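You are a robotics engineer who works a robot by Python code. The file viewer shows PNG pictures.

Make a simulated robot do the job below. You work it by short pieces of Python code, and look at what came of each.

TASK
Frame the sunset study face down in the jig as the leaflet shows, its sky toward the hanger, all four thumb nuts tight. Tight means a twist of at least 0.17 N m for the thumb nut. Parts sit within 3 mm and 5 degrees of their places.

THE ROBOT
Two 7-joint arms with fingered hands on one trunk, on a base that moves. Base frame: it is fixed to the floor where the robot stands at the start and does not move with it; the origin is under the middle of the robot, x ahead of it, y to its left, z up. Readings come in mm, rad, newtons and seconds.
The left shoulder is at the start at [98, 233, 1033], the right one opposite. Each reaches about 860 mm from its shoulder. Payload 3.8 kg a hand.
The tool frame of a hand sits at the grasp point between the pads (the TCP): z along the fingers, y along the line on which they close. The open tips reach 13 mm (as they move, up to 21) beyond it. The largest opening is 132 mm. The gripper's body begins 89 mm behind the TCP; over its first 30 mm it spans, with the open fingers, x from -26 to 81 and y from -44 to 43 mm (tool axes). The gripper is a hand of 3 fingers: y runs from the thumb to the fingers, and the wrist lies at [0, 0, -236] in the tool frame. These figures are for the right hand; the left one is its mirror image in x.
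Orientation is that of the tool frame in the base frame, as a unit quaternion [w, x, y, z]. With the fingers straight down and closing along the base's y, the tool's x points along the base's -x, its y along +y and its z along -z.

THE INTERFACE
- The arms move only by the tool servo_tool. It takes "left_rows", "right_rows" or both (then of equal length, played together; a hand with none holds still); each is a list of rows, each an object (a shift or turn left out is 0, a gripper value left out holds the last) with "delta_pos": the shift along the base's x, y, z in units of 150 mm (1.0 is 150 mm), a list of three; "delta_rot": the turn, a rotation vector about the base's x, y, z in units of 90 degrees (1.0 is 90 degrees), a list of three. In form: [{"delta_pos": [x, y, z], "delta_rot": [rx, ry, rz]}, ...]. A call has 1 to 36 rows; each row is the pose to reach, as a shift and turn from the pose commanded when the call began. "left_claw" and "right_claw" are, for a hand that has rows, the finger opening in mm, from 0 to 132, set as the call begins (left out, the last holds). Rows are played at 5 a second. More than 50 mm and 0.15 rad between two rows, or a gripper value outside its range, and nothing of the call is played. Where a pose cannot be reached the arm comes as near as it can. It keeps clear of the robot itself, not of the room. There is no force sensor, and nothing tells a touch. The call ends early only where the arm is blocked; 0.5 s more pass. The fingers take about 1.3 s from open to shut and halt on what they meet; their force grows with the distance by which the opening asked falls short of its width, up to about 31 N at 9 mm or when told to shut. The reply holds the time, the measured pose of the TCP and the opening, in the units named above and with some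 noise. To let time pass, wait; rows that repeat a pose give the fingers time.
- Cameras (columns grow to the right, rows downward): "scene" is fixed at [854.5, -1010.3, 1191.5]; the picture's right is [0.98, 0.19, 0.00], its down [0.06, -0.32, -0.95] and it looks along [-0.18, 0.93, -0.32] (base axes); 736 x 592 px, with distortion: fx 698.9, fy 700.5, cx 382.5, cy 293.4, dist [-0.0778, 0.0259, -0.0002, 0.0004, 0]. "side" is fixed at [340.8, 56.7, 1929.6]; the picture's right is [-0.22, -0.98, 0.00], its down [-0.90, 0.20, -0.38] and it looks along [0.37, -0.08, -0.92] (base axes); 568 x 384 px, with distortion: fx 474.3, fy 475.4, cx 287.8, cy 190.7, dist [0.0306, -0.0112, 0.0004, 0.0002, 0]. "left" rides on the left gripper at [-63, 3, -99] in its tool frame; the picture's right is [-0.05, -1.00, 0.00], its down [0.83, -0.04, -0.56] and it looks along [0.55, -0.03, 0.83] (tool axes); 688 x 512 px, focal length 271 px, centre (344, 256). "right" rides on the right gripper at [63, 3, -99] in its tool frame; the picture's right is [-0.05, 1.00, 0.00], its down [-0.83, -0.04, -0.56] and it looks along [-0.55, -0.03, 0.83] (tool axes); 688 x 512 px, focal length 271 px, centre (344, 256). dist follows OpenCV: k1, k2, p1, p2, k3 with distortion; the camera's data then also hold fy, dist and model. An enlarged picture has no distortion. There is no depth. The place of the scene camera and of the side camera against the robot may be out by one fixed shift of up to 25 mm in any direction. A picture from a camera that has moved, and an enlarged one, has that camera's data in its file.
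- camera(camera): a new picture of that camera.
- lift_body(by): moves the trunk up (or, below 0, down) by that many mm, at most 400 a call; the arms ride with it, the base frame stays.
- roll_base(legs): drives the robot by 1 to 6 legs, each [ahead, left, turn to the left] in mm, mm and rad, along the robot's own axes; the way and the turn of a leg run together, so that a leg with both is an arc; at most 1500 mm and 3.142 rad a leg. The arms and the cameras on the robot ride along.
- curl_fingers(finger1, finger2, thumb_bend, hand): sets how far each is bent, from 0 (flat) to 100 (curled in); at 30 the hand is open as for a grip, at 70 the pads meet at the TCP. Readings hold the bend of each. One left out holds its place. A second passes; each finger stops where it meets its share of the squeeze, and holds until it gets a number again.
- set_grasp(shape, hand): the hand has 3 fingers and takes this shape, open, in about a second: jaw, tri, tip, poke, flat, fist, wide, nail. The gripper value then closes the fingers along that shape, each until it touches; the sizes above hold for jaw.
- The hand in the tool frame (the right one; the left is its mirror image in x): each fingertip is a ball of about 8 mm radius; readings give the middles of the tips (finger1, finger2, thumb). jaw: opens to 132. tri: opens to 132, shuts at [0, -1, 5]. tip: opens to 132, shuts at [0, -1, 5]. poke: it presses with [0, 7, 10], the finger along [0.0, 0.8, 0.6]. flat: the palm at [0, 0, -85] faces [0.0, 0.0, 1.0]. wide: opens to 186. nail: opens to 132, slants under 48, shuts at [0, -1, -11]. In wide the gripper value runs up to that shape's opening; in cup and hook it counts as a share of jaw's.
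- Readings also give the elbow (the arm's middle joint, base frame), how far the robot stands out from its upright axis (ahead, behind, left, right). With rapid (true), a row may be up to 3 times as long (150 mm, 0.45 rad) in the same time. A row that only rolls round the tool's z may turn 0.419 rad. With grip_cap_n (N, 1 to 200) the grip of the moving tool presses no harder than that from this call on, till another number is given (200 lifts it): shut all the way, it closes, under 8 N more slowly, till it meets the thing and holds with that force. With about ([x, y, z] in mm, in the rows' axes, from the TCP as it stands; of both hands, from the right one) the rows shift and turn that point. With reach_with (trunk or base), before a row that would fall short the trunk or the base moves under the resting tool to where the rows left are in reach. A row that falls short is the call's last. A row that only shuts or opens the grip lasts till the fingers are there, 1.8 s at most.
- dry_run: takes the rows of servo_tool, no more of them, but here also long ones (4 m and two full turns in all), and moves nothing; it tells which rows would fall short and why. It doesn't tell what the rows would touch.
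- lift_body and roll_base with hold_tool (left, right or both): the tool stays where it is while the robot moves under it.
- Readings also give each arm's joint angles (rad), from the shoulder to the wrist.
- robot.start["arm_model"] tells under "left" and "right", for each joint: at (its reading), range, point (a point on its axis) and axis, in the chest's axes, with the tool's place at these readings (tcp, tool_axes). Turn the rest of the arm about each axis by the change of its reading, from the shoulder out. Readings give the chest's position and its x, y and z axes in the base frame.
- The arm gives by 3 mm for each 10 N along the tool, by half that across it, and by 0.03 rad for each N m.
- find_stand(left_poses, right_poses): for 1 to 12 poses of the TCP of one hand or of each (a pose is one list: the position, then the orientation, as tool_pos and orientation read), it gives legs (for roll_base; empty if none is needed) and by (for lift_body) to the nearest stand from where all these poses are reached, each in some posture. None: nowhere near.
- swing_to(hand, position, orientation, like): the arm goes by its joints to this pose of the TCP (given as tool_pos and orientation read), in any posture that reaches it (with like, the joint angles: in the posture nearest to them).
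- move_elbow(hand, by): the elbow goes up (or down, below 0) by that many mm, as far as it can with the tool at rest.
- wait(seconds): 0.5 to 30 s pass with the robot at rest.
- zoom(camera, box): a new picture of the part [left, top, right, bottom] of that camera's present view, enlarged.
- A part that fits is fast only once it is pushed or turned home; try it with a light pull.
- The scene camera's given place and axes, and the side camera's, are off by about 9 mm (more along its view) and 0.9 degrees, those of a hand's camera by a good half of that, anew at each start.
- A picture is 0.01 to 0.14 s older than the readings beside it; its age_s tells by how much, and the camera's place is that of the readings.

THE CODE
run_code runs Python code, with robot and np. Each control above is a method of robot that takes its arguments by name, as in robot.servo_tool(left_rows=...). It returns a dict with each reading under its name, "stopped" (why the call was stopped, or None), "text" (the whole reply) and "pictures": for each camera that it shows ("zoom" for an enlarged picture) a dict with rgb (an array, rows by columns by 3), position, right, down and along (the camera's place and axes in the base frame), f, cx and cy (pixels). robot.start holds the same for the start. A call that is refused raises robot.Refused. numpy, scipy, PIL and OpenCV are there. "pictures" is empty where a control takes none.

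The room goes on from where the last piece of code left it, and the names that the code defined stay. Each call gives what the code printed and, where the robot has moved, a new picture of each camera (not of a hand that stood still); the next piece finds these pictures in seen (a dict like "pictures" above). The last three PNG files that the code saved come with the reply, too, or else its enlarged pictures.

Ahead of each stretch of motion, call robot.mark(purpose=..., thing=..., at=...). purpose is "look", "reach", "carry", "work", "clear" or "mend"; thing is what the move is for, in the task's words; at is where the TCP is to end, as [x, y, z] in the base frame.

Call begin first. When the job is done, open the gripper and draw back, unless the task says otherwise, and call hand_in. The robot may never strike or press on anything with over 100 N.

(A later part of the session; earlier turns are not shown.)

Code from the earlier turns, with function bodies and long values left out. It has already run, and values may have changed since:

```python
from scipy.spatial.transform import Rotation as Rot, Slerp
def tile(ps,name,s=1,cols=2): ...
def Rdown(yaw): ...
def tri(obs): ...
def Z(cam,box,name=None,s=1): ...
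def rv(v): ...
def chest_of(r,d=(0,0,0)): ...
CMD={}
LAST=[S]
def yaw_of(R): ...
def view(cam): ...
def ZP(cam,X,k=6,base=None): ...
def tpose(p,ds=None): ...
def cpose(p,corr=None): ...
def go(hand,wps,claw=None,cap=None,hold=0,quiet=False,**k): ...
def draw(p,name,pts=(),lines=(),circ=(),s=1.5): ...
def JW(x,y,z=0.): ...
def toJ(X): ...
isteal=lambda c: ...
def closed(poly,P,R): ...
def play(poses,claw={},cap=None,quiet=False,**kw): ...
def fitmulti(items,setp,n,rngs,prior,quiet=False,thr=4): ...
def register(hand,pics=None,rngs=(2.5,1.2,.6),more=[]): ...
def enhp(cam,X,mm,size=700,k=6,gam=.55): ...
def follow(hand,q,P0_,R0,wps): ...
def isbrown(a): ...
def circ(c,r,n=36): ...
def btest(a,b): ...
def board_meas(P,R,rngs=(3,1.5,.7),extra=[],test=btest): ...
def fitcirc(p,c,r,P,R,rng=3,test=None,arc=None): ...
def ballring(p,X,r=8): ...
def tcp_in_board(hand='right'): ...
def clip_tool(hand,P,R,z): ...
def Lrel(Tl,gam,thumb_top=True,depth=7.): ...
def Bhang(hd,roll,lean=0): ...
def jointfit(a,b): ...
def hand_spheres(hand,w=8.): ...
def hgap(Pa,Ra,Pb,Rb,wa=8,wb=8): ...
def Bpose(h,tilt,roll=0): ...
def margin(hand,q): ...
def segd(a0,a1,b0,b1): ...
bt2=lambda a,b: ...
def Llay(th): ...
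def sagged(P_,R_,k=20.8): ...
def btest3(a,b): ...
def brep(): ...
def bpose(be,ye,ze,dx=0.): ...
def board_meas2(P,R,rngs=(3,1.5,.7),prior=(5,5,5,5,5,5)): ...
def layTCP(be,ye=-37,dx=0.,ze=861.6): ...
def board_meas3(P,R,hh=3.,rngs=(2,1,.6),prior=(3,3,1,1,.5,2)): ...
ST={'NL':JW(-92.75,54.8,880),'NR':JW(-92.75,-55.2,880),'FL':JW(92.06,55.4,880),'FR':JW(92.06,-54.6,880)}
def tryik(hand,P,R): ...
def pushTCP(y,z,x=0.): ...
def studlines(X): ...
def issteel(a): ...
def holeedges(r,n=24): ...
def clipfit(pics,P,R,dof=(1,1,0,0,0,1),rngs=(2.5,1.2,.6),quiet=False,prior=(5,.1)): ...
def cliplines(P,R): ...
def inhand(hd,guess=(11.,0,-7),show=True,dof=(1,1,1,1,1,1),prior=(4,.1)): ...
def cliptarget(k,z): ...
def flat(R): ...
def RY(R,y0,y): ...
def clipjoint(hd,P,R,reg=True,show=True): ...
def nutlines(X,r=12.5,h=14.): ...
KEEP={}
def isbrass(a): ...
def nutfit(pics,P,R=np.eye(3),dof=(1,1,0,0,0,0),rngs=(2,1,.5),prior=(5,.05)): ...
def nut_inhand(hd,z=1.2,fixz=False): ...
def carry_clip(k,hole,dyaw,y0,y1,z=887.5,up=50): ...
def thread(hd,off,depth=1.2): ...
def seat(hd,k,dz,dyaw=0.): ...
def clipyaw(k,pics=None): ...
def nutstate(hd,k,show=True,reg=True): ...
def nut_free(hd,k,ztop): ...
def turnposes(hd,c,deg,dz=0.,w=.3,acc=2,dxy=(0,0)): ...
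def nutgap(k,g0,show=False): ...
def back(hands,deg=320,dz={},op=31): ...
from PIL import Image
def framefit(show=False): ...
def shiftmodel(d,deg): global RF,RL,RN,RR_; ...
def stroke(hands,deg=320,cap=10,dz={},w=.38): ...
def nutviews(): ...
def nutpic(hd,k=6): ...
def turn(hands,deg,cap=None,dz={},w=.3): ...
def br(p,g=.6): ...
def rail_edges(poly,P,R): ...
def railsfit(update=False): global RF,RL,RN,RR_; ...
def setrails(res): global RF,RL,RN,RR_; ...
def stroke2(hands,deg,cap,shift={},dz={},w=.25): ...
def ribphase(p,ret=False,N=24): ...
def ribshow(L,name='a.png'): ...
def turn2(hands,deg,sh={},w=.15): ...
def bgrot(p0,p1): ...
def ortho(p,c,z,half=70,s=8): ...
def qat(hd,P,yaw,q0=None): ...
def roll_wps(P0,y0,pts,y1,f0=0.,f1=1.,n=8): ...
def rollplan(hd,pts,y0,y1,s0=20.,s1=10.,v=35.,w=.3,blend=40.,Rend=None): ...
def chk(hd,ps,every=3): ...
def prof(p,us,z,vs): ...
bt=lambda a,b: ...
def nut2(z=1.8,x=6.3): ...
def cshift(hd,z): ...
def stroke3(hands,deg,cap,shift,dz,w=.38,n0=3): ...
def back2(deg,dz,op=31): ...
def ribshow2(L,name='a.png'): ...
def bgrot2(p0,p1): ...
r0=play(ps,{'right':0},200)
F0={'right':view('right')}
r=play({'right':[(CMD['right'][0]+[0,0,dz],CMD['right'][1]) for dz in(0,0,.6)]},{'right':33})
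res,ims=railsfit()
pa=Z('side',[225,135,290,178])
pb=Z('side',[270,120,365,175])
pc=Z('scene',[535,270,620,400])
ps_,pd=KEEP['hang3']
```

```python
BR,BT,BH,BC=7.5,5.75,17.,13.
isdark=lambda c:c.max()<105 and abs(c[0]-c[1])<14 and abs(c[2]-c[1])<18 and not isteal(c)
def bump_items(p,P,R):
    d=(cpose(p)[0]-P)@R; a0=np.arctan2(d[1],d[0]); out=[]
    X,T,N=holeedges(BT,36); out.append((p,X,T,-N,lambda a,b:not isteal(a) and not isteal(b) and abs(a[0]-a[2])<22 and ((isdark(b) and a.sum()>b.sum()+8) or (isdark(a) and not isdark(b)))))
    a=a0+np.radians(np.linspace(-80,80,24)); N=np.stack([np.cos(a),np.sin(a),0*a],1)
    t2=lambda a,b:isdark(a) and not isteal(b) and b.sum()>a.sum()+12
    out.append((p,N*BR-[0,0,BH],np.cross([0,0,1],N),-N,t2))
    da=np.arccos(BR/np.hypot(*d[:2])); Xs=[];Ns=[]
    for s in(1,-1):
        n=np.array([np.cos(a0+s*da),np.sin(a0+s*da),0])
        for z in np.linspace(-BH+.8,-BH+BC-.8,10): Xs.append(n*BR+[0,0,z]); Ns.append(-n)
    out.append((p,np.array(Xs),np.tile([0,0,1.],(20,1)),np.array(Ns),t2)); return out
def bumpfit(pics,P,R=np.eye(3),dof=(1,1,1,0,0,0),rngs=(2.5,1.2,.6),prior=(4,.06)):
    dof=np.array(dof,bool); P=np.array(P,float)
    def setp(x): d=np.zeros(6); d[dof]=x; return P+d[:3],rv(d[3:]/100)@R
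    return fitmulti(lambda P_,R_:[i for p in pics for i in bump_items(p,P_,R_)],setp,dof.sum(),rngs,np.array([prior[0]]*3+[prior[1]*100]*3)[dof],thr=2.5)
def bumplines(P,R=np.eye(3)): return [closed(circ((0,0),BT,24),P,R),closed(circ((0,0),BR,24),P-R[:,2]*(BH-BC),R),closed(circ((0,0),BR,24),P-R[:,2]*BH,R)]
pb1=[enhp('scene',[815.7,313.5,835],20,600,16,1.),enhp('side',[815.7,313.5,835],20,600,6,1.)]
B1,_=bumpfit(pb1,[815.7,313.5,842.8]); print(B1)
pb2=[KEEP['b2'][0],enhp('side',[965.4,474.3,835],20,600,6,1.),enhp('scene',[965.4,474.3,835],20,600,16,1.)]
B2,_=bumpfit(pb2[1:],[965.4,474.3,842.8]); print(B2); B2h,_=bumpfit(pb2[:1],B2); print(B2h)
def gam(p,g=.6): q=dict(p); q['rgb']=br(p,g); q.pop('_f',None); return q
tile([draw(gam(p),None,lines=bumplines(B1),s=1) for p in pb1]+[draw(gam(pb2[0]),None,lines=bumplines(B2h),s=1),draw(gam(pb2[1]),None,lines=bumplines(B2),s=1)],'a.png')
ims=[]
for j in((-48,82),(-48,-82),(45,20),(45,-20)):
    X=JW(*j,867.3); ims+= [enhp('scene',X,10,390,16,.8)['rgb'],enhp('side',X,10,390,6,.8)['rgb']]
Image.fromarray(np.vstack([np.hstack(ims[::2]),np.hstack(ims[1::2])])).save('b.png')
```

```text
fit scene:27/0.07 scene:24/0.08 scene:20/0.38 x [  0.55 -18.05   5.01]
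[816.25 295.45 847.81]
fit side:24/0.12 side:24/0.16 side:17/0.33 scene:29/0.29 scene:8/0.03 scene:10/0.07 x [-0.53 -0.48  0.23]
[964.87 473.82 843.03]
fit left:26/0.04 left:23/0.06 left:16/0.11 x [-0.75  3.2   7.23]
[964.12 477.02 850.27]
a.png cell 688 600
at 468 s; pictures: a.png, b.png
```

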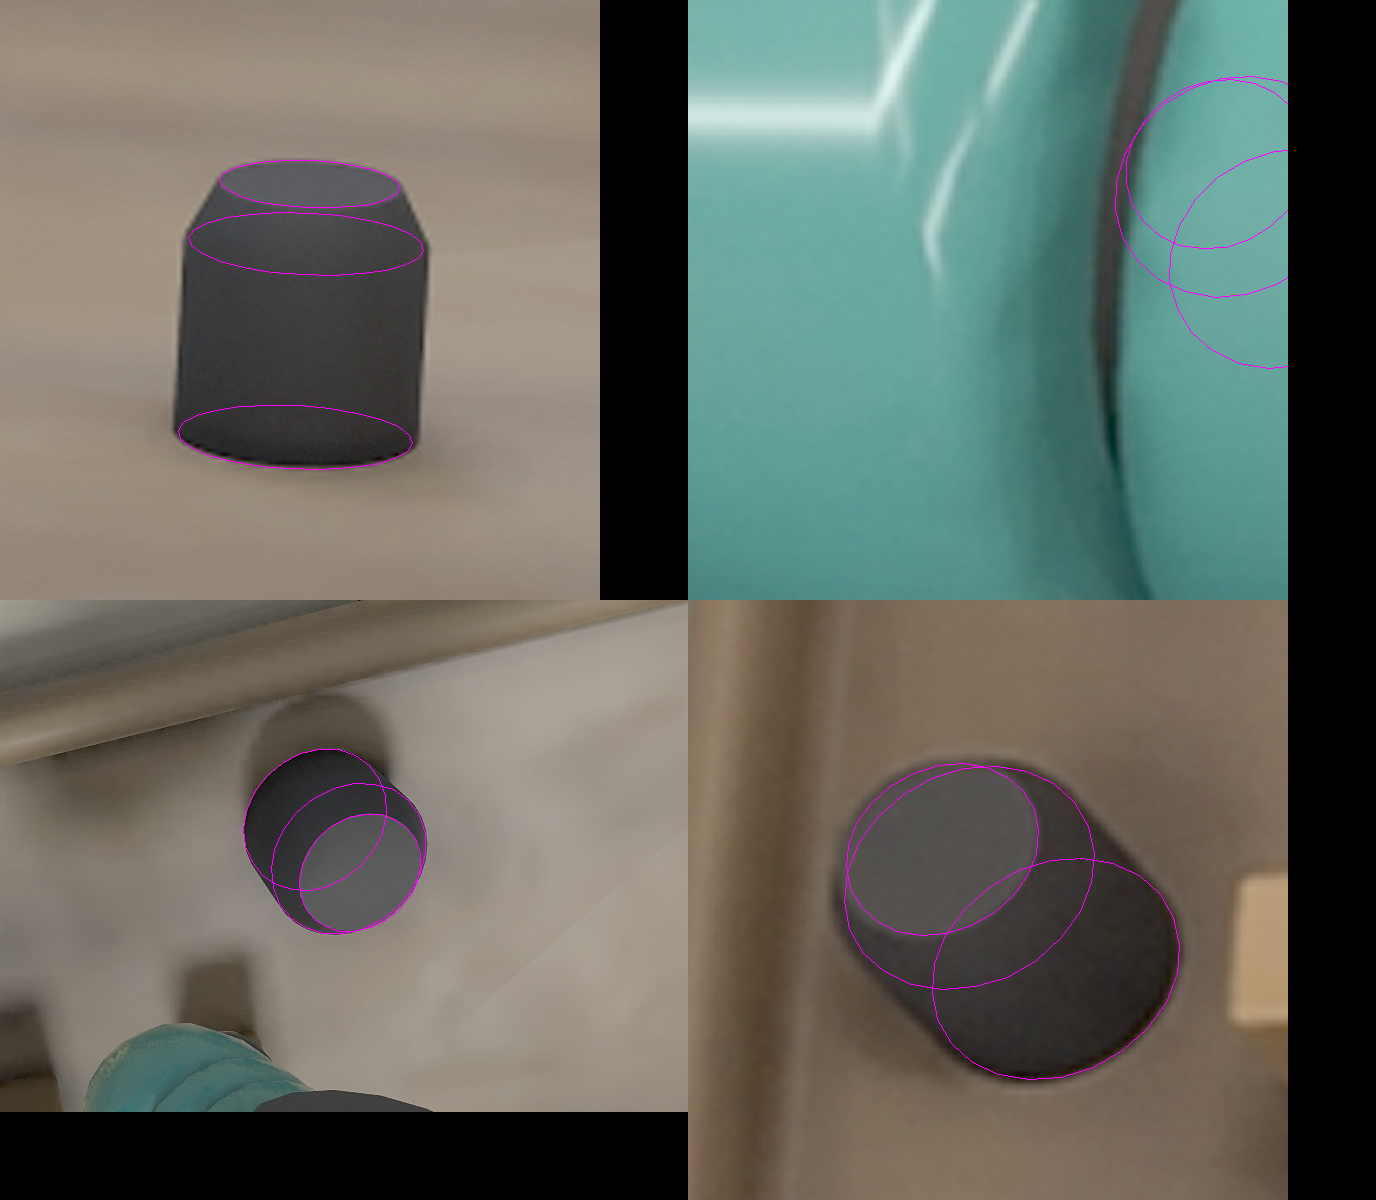

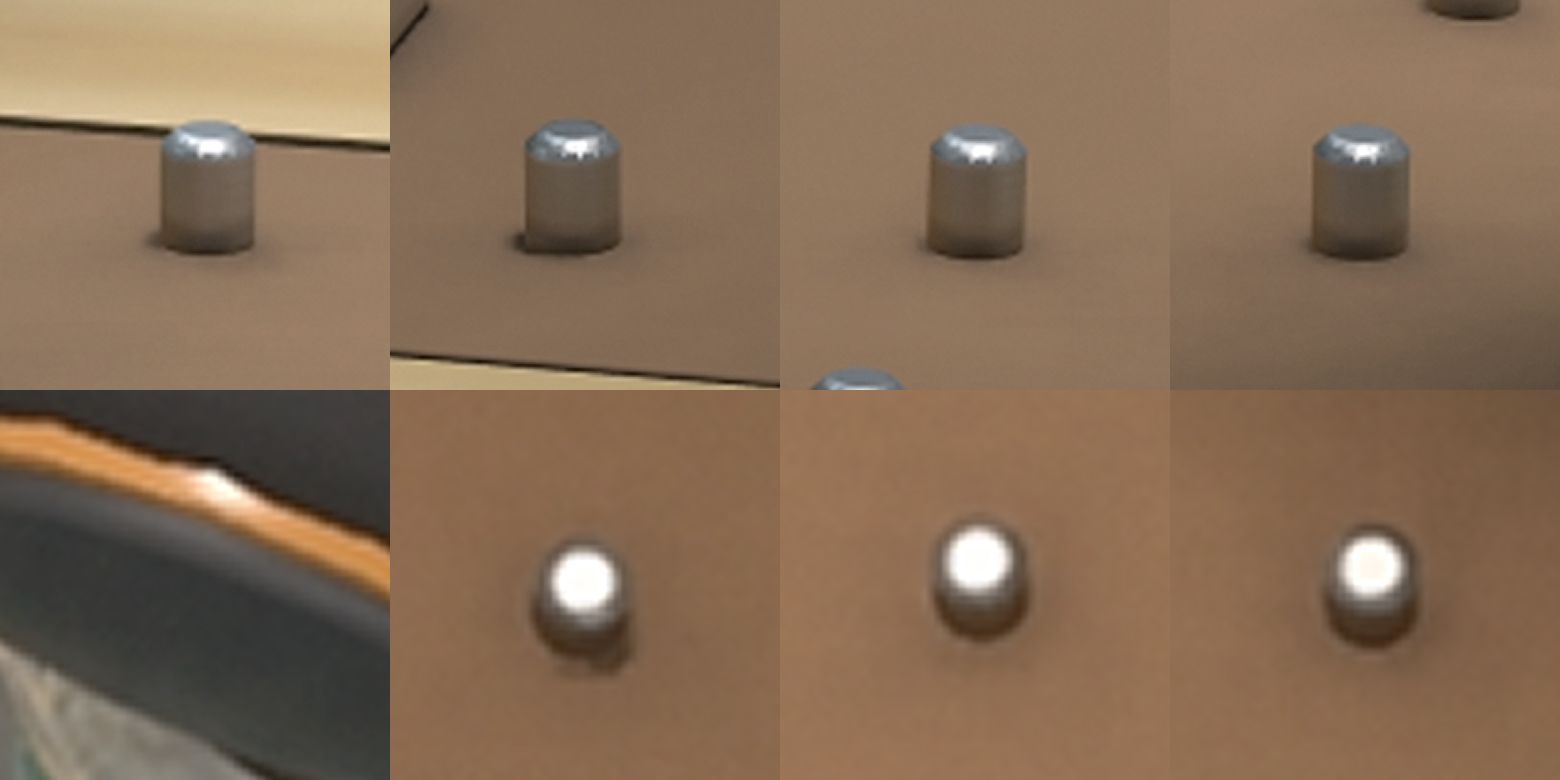

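```python
BR,BT,BH,BC=8.,6.,18.,14.
B1,_=bumpfit([pb1[0],KEEP['b1'][1]],[815.7,313.5,843.8]); print(B1)
B2,_=bumpfit(pb2[1:],[965.2,474.3,843.8]); print(B2); B2h,_=bumpfit(pb2[:1],B2); print(B2h)
def pinfit(X):
    ps_=enhp('scene',X-[0,0,3],10,390,16,1.); pd=enhp('side',X-[0,0,3],10,390,6,1.)
    g=pd['rgb'].astype(float).min(2); m=g>205; yy,xx=np.nonzero(m)
    if len(xx)<300 or len(xx)>5000: return None
    ud=(xx.mean(),yy.mean()); c=ps_['rgb'].astype(float); m=(c[...,2]>c[...,0]+4); m[:60]=0; m[250:]=0; yy,xx=np.nonzero(m)
    us=((xx.min()+xx.max())/2,yy.min()+8.); P,e=tri([(ps_,us),(pd,ud)]); return P
PIN={}
for k,j in(('L',(-48,82)),('R',(-48,-82)),('HL',(45,20)),('HR',(45,-20))):
    PIN[k]=pinfit(JW(*j,870.8)); print(k,PIN[k],None if PIN[k] is None else toJ(PIN[k]))
tile([draw(gam(pb1[0]),None,lines=bumplines(B1),s=1),draw(gam(pb2[0]),None,lines=bumplines(B2h),s=1)],'a.png')
ch=chest_of(LAST[0]); ql=np.array(LAST[0]['left_joint angles'])
for nm,P,y in(('b1',[816,313,843],15),('pinR',[641,-83,882],11),('b2',[965,474,843],328),('pinL',[646,81,882],165),('hang',[792,465,846],114.7),('hpins',[737,-3,885],178.5)): print(nm,y,qat('left',P,y))
```

```text
fit scene:3/0.16 scene:24/0.01 scene:20/0.04 side:36/0.35 side:24/0.05 side:20/0.05 x [ 0.21 -0.32  0.15]
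[815.91 313.18 843.95]
fit side:22/0.24 side:24/0.24 side:20/0.04 scene:26/0.09 scene:3/0.30 scene:10/0.06 x [ 0.25  0.13 -0.85]
[965.45 474.43 842.95]
fit left:26/0.10 left:23/0.10 left:16/0.07 x [ 0.2  -0.73 -0.28]
[965.65 473.7  842.67]
L [648.19  78.5  871.92] [-45.67  79.47 871.92]
R [640.75 -82.37 870.63] [-48.74 -81.54 870.63]
HL [737.3   16.34 870.63] [ 45.1   19.74 870.63]
HR [735.87 -23.63 870.6 ] [ 44.75 -20.25 870.6 ]
a.png cell 688 600
b1 15 [array([ 1.64,  1.63, -1.24,  1.91, -1.46,  1.39, -1.85])]
pinR 11 [array([ 2.02,  0.5 , -1.23,  1.63, -1.54,  1.64, -1.04]), array([ 2.14,  0.54, -1.39,  1.64,  1.72, -1.5 ,  2.09])]
b2 328 [array([ 1.6 ,  1.46, -1.21,  0.98, -1.42,  1.49,  2.83])]
pinL 165 [array([ 1.9 ,  1.  , -1.19,  2.18, -1.47,  1.6 ,  1.69])]
hang 114.7 [array([ 1.66,  2.  , -1.47,  1.91, -1.34,  1.24, -0.53])]
hpins 178.5 [array([ 1.95,  0.78, -1.21,  1.66, -1.53,  1.65,  1.63])]
at 468 s; pictures: a.png
```

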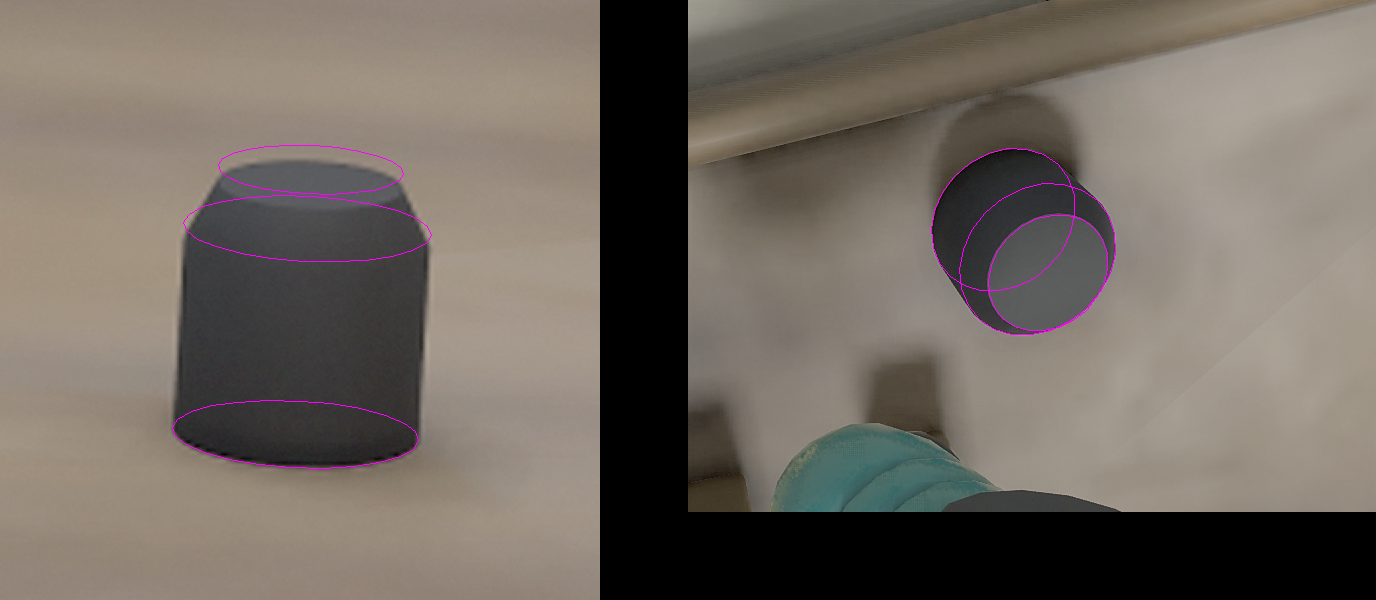

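```python
BH,BC=17.,13.
B1,_=bumpfit([pb1[0],KEEP['b1'][1]],[815.9,313.2,842.9]); print(B1)
B2,_=bumpfit(pb2[1:],[965.4,474.3,842.9]); print(B2)
Pl,Rl=CMD['left']; Pr,Rr=CMD['right']; yl=yaw_of(Rl); yr=yaw_of(Rr); print(yl,yr)
Rb=Rdown(13); T=B1-Rb@[0,2.7,0]+[.5,.6,0]; T[2]=873
pl=rollplan('left',[Pl+[0,0,48],[T[0]-12,T[1]-15,925],T],yl,13,s0=25,s1=20,v=40,w=.14); chk('left',pl)
pr=rollplan('right',[Pr+[0,0,55],[600,-330,1010]],yr,0,s0=25,s1=0,v=36,w=.14); chk('right',pr)
N=max(len(pl),len(pr)); print(min(hgap(*pl[min(i,len(pl)-1)],*pr[min(i,len(pr)-1)],33,33)[0] for i in range(N)))
robot.mark(purpose='reach',thing='bumper',at=[float(v) for v in T])
r=play({'left':pl,'right':pr})
ph=ZP('left',B1-[0,0,8],4); ps_=enhp('scene',B1+[0,0,10],50,600,10,1.)
Pn,_=bumpfit([ph],B1,dof=(1,1,0,0,0,0),rngs=(4,2,1,.5)); Pq,Rq=tpose(ph); print('hand',Pn,'in tool',(Pn-Pq)@Rq,Pq-CMD['left'][0])
tile([draw(gam(q),None,lines=bumplines(Pn),s=1) for q in(ph,ps_)],'a.png')
res,ims=railsfit(); setrails(res)
for k,j in(('L',(-48,82)),('R',(-48,-82)),('HL',(45,20)),('HR',(45,-20))):
    PIN[k]=pinfit(JW(*j,870.8)); print(k,PIN[k],None if PIN[k] is None else toJ(PIN[k]))
for k in ST: clipyaw(k)
tile(ims[:4],'b.png')
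```

```text
fit scene:27/0.03 scene:24/0.01 scene:20/0.04 side:36/0.07 side:24/0.04 side:20/0.05 x [ 0.03 -0.01  0.05]
[815.93 313.19 842.95]
fit side:23/0.10 side:24/0.06 side:19/0.06 scene:26/0.11 scene:8/0.09 scene:10/0.15 x [-0.12 -0.04  0.03]
[965.28 474.26 842.93]
-37.99999999999997 -84.00000000000004
left 13 rows; max step [37.51  0.11] end q [ 1.59  1.64 -1.09  1.91 -1.43  1.49 -1.89] maxerr 0.0
right 15 rows; max step [31.91  0.13] end q [ 1.86  1.49 -0.94  1.77  1.83 -1.87  0.44] maxerr 0.0
105.4
t=471.2 left P=[813.1 312.6 871.9] yaw=12.91 z=[-0.003, 0.005, -1.0] w=34.9 stop=None err=[-0.7  -0.59 -1.1 ] rerr=[ 0.3   0.2  -0.09]
t=471.2 right P=[ 599.6 -332.7 1010.1] yaw=-0.08 z=[0.0, 0.003, -1.0] w=32.9 stop=None err=[-0.4 -2.7  0.1] rerr=[ 0.16  0.   -0.08]
fit left:25/0.02 left:24/0.02 left:20/0.01 x [-0.57 -0.21]
hand [815.37 312.98 842.95] in tool [-0.18  1.81 29.71] [-0.17 -0.58 -0.34]
a.png cell 688 600
fit side:104/0.08 side:100/0.05 scene:107/0.09 scene:110/0.04
N d [0.   0.02] jig [-92.28   0.18] yaw -0.45
fit side:81/0.08 side:87/0.10 scene:157/0.07 scene:140/0.02
F d [-0.08 -1.89] jig [92.51 -0.64] yaw -0.27
fit side:67/0.06 side:65/0.04 scene:96/0.02 scene:91/0.04 scene:65/0.03 scene:24/0.02
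R d [-0.01  0.05] jig [  -1.23 -118.03] yaw -0.11
fit side:81/0.09 side:80/0.02 scene:49/0.02 scene:42/0.04 scene:86/0.02 scene:86/0.03
L d [ 0.08 -0.  ] jig [  1.09 117.73] yaw -0.2
{'NL': array([601.77,  55.5 , 879.2 ]), 'NR': array([598.02, -54.44, 879.2 ]), 'FL': array([785.62,  49.68, 879.2 ]), 'FR': array([781.93, -60.68, 879.2 ])}
L [646.55  81.56 870.58] [-47.39  82.48 870.58]
R [640.74 -82.36 870.63] [-48.76 -81.53 870.63]
HL [737.31  16.34 870.57] [ 45.11  19.74 870.57]
HR [735.82 -23.62 870.6 ] [ 44.7  -20.25 870.6 ]
fit side:32/0.11
NL off [-0.58 -0.15] yaw -0.51
fit side:28/0.06
NR off [-0.98  0.  ] yaw -0.76
fit side:34/0.09
FL off [-0.75  0.31] yaw 1.16
fit side:34/0.10
FR off [-0.46  0.21] yaw 0.58
b.png cell 568 383
at 471 s; pictures: scene, right, left, side, a.png, b.png
```

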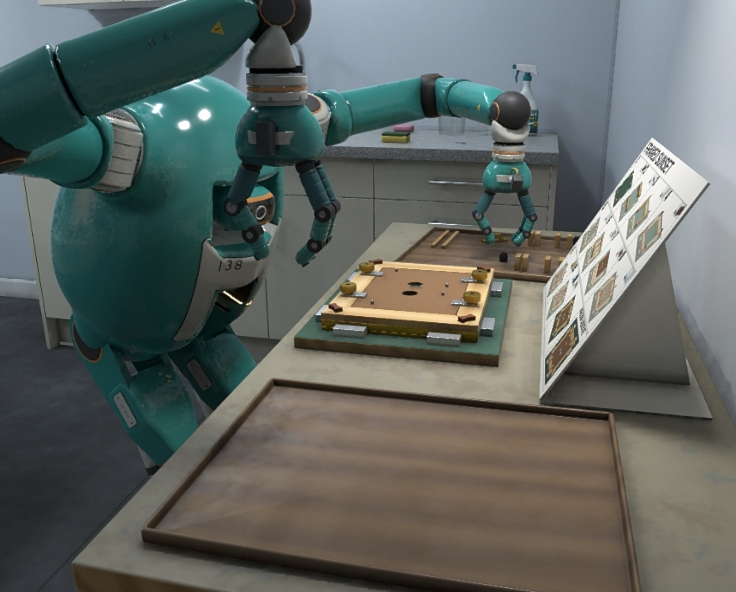

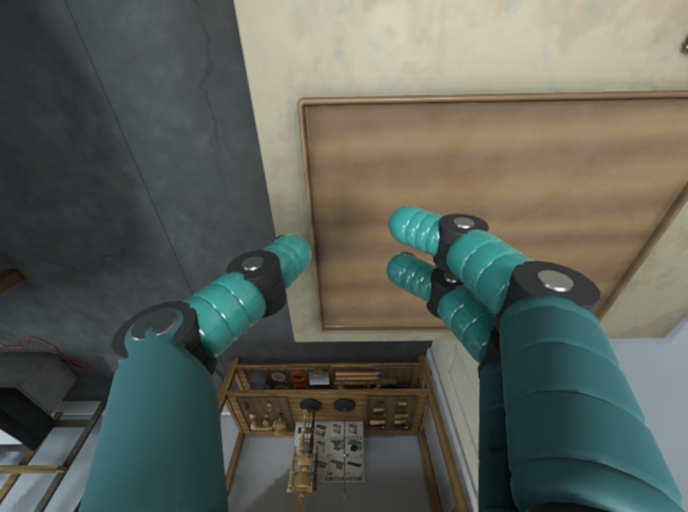

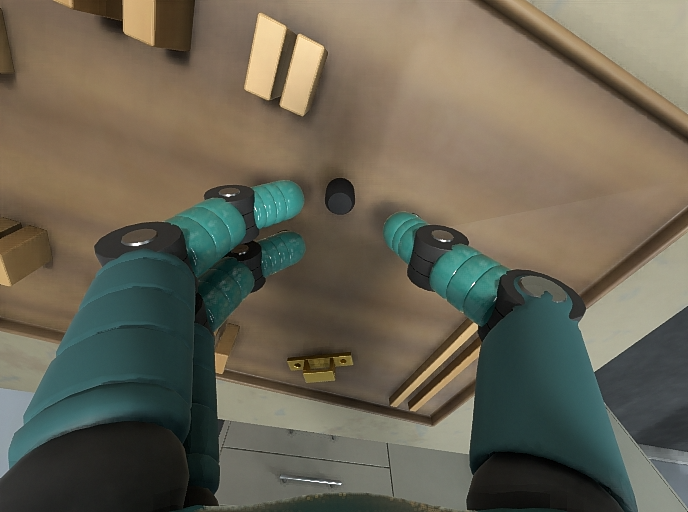

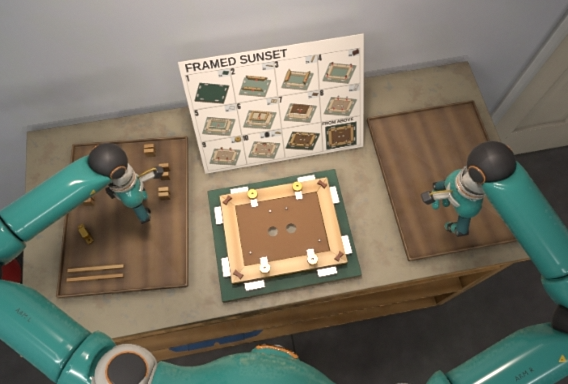

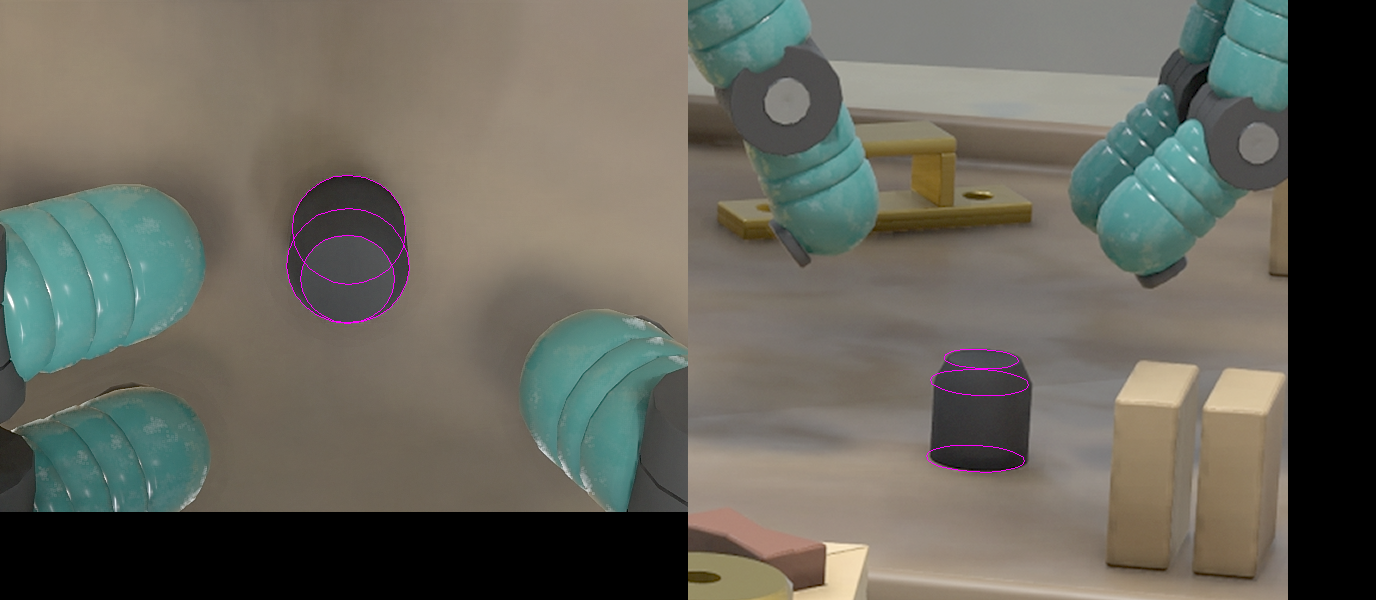

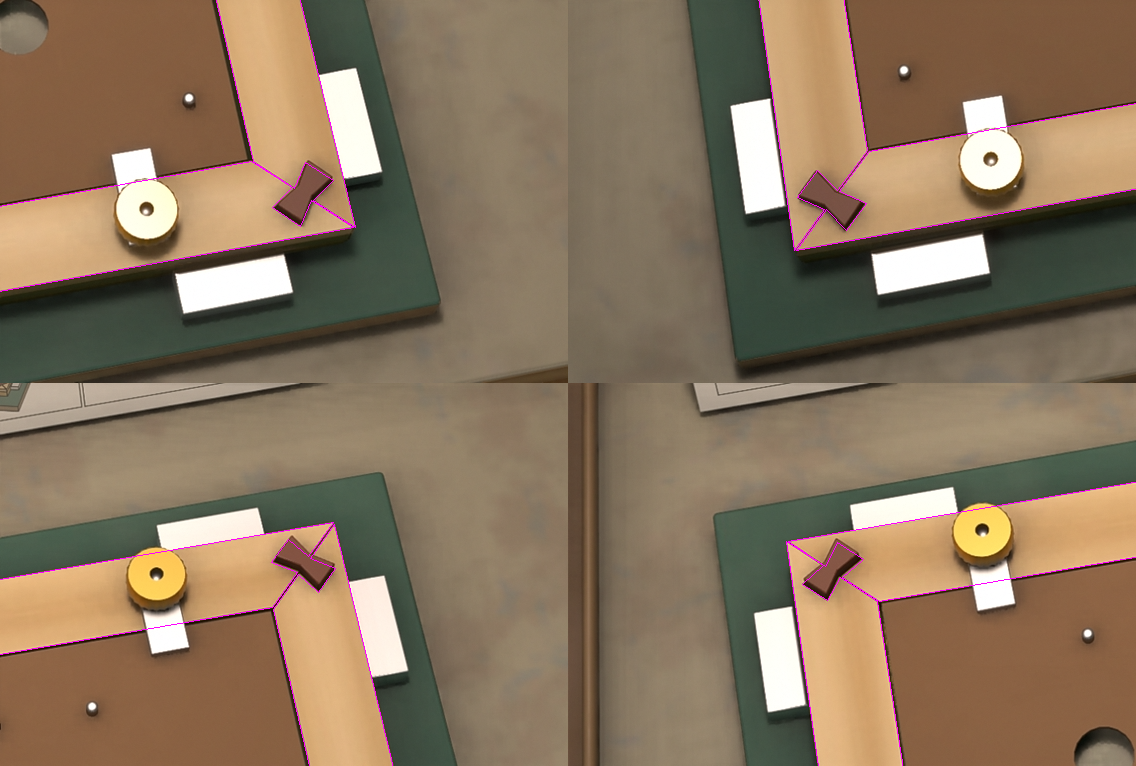

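```python
Pl,Rl=CMD['left']; G=Pl+Rl@[-.1,-.6,0]; G[2]=843.0
robot.mark(purpose='reach',thing='bumper',at=[float(v) for v in G])
r=go('left',[(G,Rl)],claw=20,cap=10,v=10); print(r['left_fingertips'])
def bump_inhand(z=-.7,full=False,pics=[]):
    p0=view('left'); Pq,Rq=tpose(p0); P0=Pq+Rq@[0,2.7,z]; R0=Rq@np.diag([1,-1,-1.]); p=ZP('left',P0+Rq@[0,0,8],5,p0)
    P_,R_=bumpfit([p]+pics,P0,R0,dof=(1,1,1,1,1,0) if full else (1,1,1,0,0,0),rngs=(2.5,1.2,.6,.4),prior=(2,.05))
    print('bumper top in tool',(P_-Pq)@Rq,'tilt',np.degrees(R_[:,2]@Rq)[:2],'world',P_,'tool-cmd',Pq-CMD['left'][0])
    return P_,R_,draw(gam(p),None,lines=bumplines(P_,R_),s=1),(P_-Pq)@Rq
a=bump_inhand(); tile([a[2],enhp('scene',B1-[0,0,5],30,600,12,.7)],'a.png')
```

```text
t=472.8 left P=[813.3 310.  841.3] yaw=12.91 z=[-0.003, 0.005, -1.0] w=19.2 stop=None err=[ 0.06 -2.95 -1.7 ] rerr=[ 0.3   0.2  -0.09]
[[-11.4, 17.8, 4.1], [12.3, 18.2, 5.2], [0.1, -18.4, 4.5]]
fit left:23/0.03 left:24/0.01 left:20/0.01 x [-0.25  0.34  0.41]
bumper top in tool [ 0.39  2.54 -1.11] tilt [ 0. -0.] world [815.34 312.12 842.86] tool-cmd [-0.29 -1.78 -1.25]
a.png cell 688 600
at 473 s; pictures: scene, left, side, a.png
```

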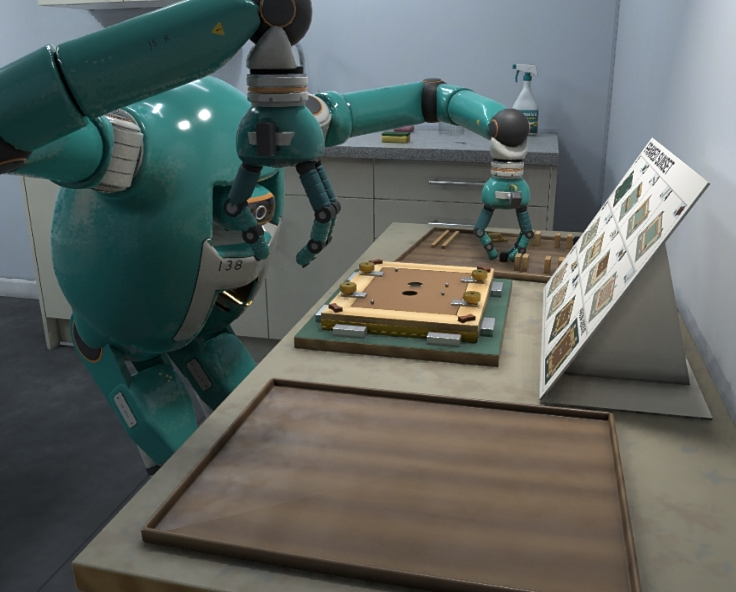

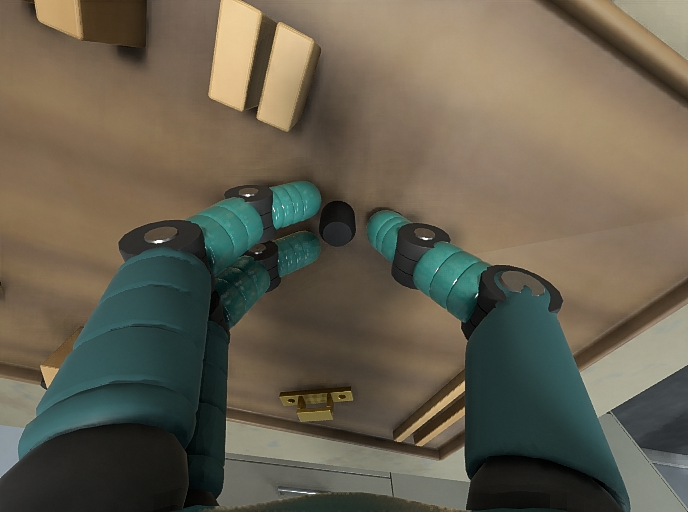

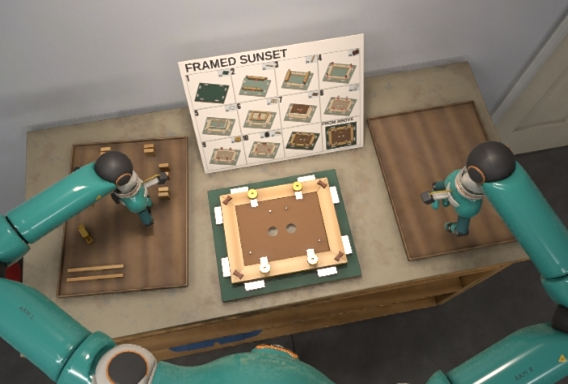

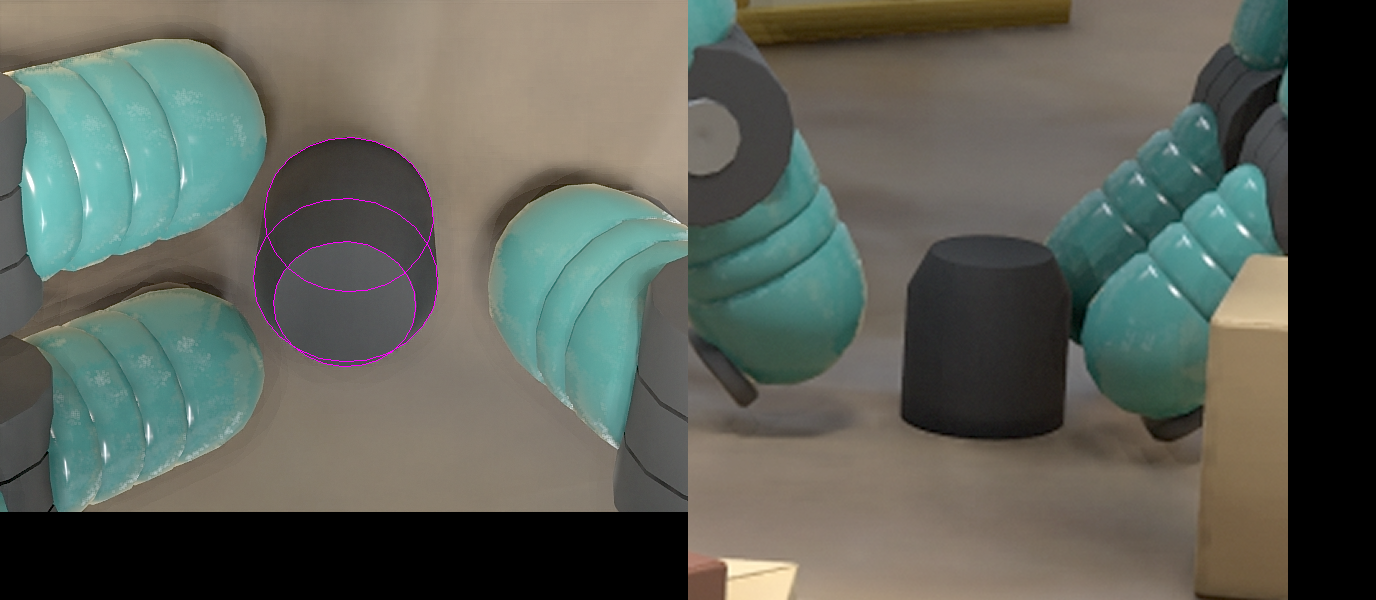

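```python
Pl,Rl=CMD['left']
r=play({'left':[(Pl+Rl@[.2,0,0],Rl)]*2},{'left':0},12); print(r['left_fingertips'])
a=bump_inhand(-1.1,True); bt_=a[3]; i0=a[2]
assert 2<r['left_grip_width']<13 and abs(bt_[0])<1.5 and np.abs(np.degrees(a[1][:2,2])).max()<6
R1=Rdown(11); T=PIN['R']+[0,0,4.5+17]-R1@bt_+[.3,.8,1.2]
Pl,Rl=CMD['left']
pl=rollplan('left',[Pl+[0,0,75],[T[0]+10,T[1]+25,930],T],13,11,s0=30,s1=30,v=40,w=.14); chk('left',pl)
print(min(hgap(*p,*CMD['right'],18,33)[0] for p in pl))
robot.mark(purpose='carry',thing='bumper',at=[float(v) for v in T])
r=play({'left':pl}); print(r['left_fingertips'])
register('left')
ps_=enhp('scene',PIN['R']+[0,0,8],22,650,16,1.)
a=bump_inhand(bt_[2],True,[ps_]); bot=a[0]-a[1][:,2]*17; print('bottom-pin',bot-PIN['R'])
def pinlines(P): return [closed(circ((0,0),1.5,16),P,np.eye(3)),closed(circ((0,0),2.5,16),P-[0,0,5.8],np.eye(3))]
tile([i0,a[2],draw(gam(ps_),None,lines=bumplines(a[0],a[1])+pinlines(PIN['R']),s=1)],'a.png')
```

```text
t=474.1 left P=[813.1 310.4 841.6] yaw=12.91 z=[-0.003, 0.005, -1.0] w=6.6 stop=None err=[-0.1  -2.75 -1.4 ] rerr=[ 0.3   0.2  -0.09]
[[-12.4, 11.1, 4.6], [11.7, 7.5, 4.5], [-1.2, -11.0, 2.7]]
fit left:24/0.01 left:10/0.01 x [ 1.14 -0.29  0.39 -1.83  8.17]
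bumper top in tool [-0.54  3.75 -1.5 ] tilt [-0.03  4.79] world [816.54 311.89 843.54] tool-cmd [-0.44 -1.57 -0.95]
left 15 rows; max step [39.64  0.  ] end q [ 2.02  0.5  -1.19  1.65 -1.54  1.68 -1.02] maxerr 0.0
116.8
t=477.6 left P=[636.2 -82.8 890.7] yaw=10.96 z=[-0.003, -0.0, -1.0] w=5.4 stop=None err=[-1.05 -1.06 -1.13] rerr=[-0.02  0.16 -0.04]
[[-12.2, 10.3, 5.6], [11.5, 7.7, 4.5], [-1.2, -11.0, 2.7]]
fit left:97/0.03 left:77/0.10 left:154/0.05 left:38/0.06 left:24/0.03 left:60/0.03 left:8/0.04 left:31/0.10 x [ 0.11  0.1  -0.37  0.07  0.09  0.12]
fit left:19/0.02 left:12/0.01 scene:16/0.04 scene:23/0.03 scene:4/0.03 x [ 0.84 -0.49  0.14 -2.29  6.33]
bumper top in tool [-0.64  3.43 -1.64] tilt [0.59 3.81] world [639.66 -82.29 892.38] tool-cmd [-1.08 -0.57 -1.08]
bottom-pin [-2.2  -0.31  4.79]
a.png cell 688 650
at 478 s; pictures: scene, left, side, a.png
```

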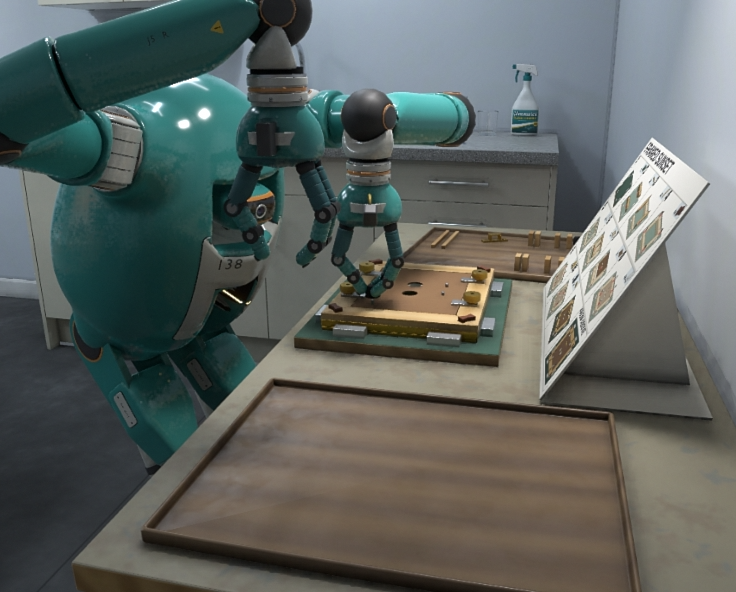

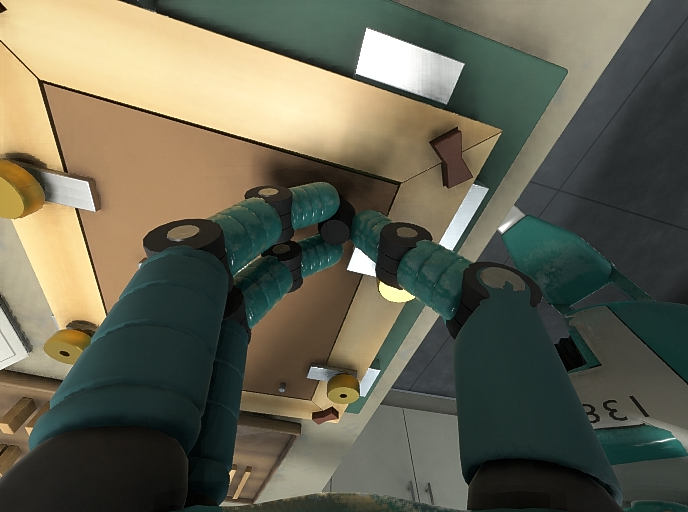

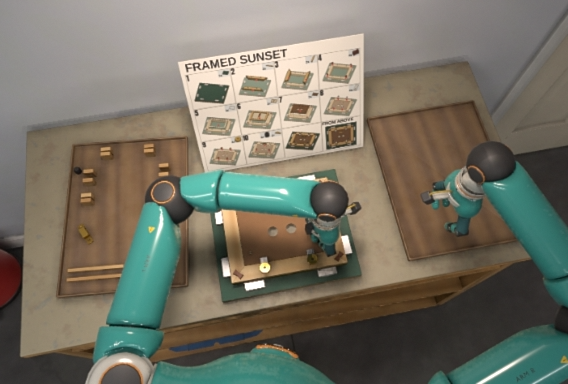

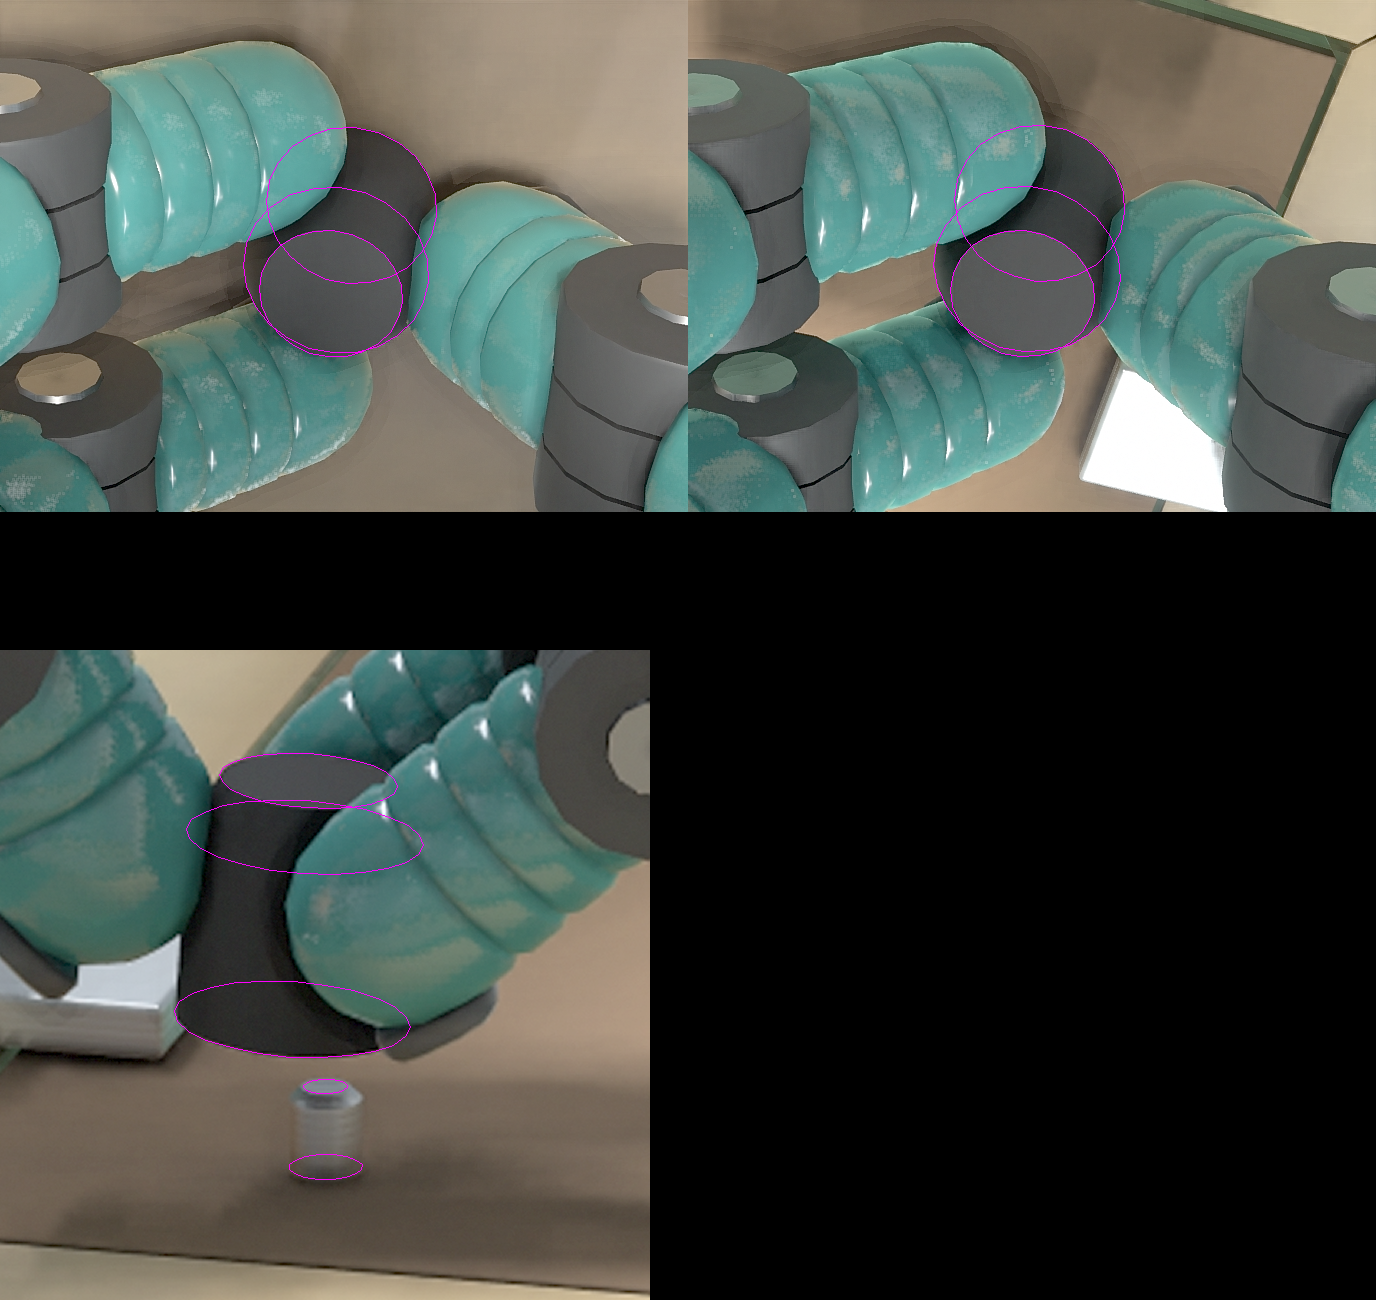

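```python
def align(hd,Pobj,Robj,Ptgt,n=4,Rtgt=None,hold=0):
    """move so that point Pobj -> Ptgt and object's z axis upright (or Robj -> Rtgt)"""
    P_,R_=CMD[hd]
    if Rtgt is None: ax=np.cross(Robj[:,2],[0,0,1.]); d=ax/ (np.linalg.norm(ax)+1e-12)*np.arcsin(np.linalg.norm(ax))
    else: d=Rot.from_matrix(Rtgt@Robj.T).as_rotvec()
    Pq,Rq=tpose(view(hd)); arm=Pobj-Pq; out=[]; D=Ptgt-Pobj
    for i in range(n):
        f=min(1,(i+1)/max(1,n-1)); g=(i+.6)/(n-.4); Dr=rv(d*f); out.append((P_+arm-Dr@arm+D*[f,f,g],Dr@R_))
    return out+[out[-1]]*hold
ps=align('left',bot,a[1],PIN['R']+[0,0,1.2])
robot.mark(purpose='carry',thing='bumper',at=[float(v) for v in ps[-1][0]])
r=play({'left':ps}); print(r['left_fingertips'])
def bumpstate(k,prev,zc=4):
    register('left'); ps_=enhp('scene',PIN[k]+[0,0,zc],20,650,16,1.)
    p0=view('left'); Pq,Rq=tpose(p0); P0=Pq+Rq@prev[3]; R0=Rq@prev[4]; p=ZP('left',P0+Rq@[0,0,8],5,p0)
    P_,R_=bumpfit([p,ps_],P0,R0,dof=(1,1,1,1,1,0),rngs=(1.5,.8,.4),prior=(2,.03)); bot=P_-R_[:,2]*17
    print('in tool',(P_-Pq)@Rq,'tilt world',np.degrees(R_[:2,2]),'bottom-pin',bot-PIN[k],'gap',round(bot[2]-864.8,2),'tool-cmd',Pq-CMD['left'][0])
    tile([draw(gam(p),None,lines=bumplines(P_,R_),s=1),draw(gam(ps_),None,lines=bumplines(P_,R_)+pinlines(PIN[k]),s=1),gam(ps_,.5)],'a.png')
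    return P_,R_,bot,(P_-Pq)@Rq,Rq.T@R_
Rq0=ps[0][1]; prev=(None,None,None,a[3],Rdown(11).T@a[1])
st=bumpstate('R',prev)
```

```text
t=478.7 left P=[637.4 -82.6 887.1] yaw=10.79 z=[0.068, 0.019, -0.998] w=5.4 stop=None err=[-1.04 -0.83 -0.96] rerr=[-0.16 -0.07 -0.21]
[[-12.2, 10.3, 5.6], [11.5, 7.7, 4.5], [-1.2, -11.0, 2.7]]
fit left:116/0.04 left:69/0.11 left:135/0.05 left:50/0.05 left:23/0.03 left:58/0.04 left:31/0.09 x [ 0.83  0.38 -0.19  0.03  0.09  0.2 ]
fit left:22/0.06 left:7/0.02 scene:16/0.02 scene:22/0.03 scene:4/0.01 x [-0.1   0.03  0.06  0.42 -0.02]
in tool [-0.6   3.34 -1.7 ] tilt world [-0.04 -0.14] bottom-pin [1.37 0.64 1.53] gap 7.36 tool-cmd [ 0.38 -0.   -0.82]
a.png cell 688 650
at 479 s; pictures: scene, left, side, a.png
```

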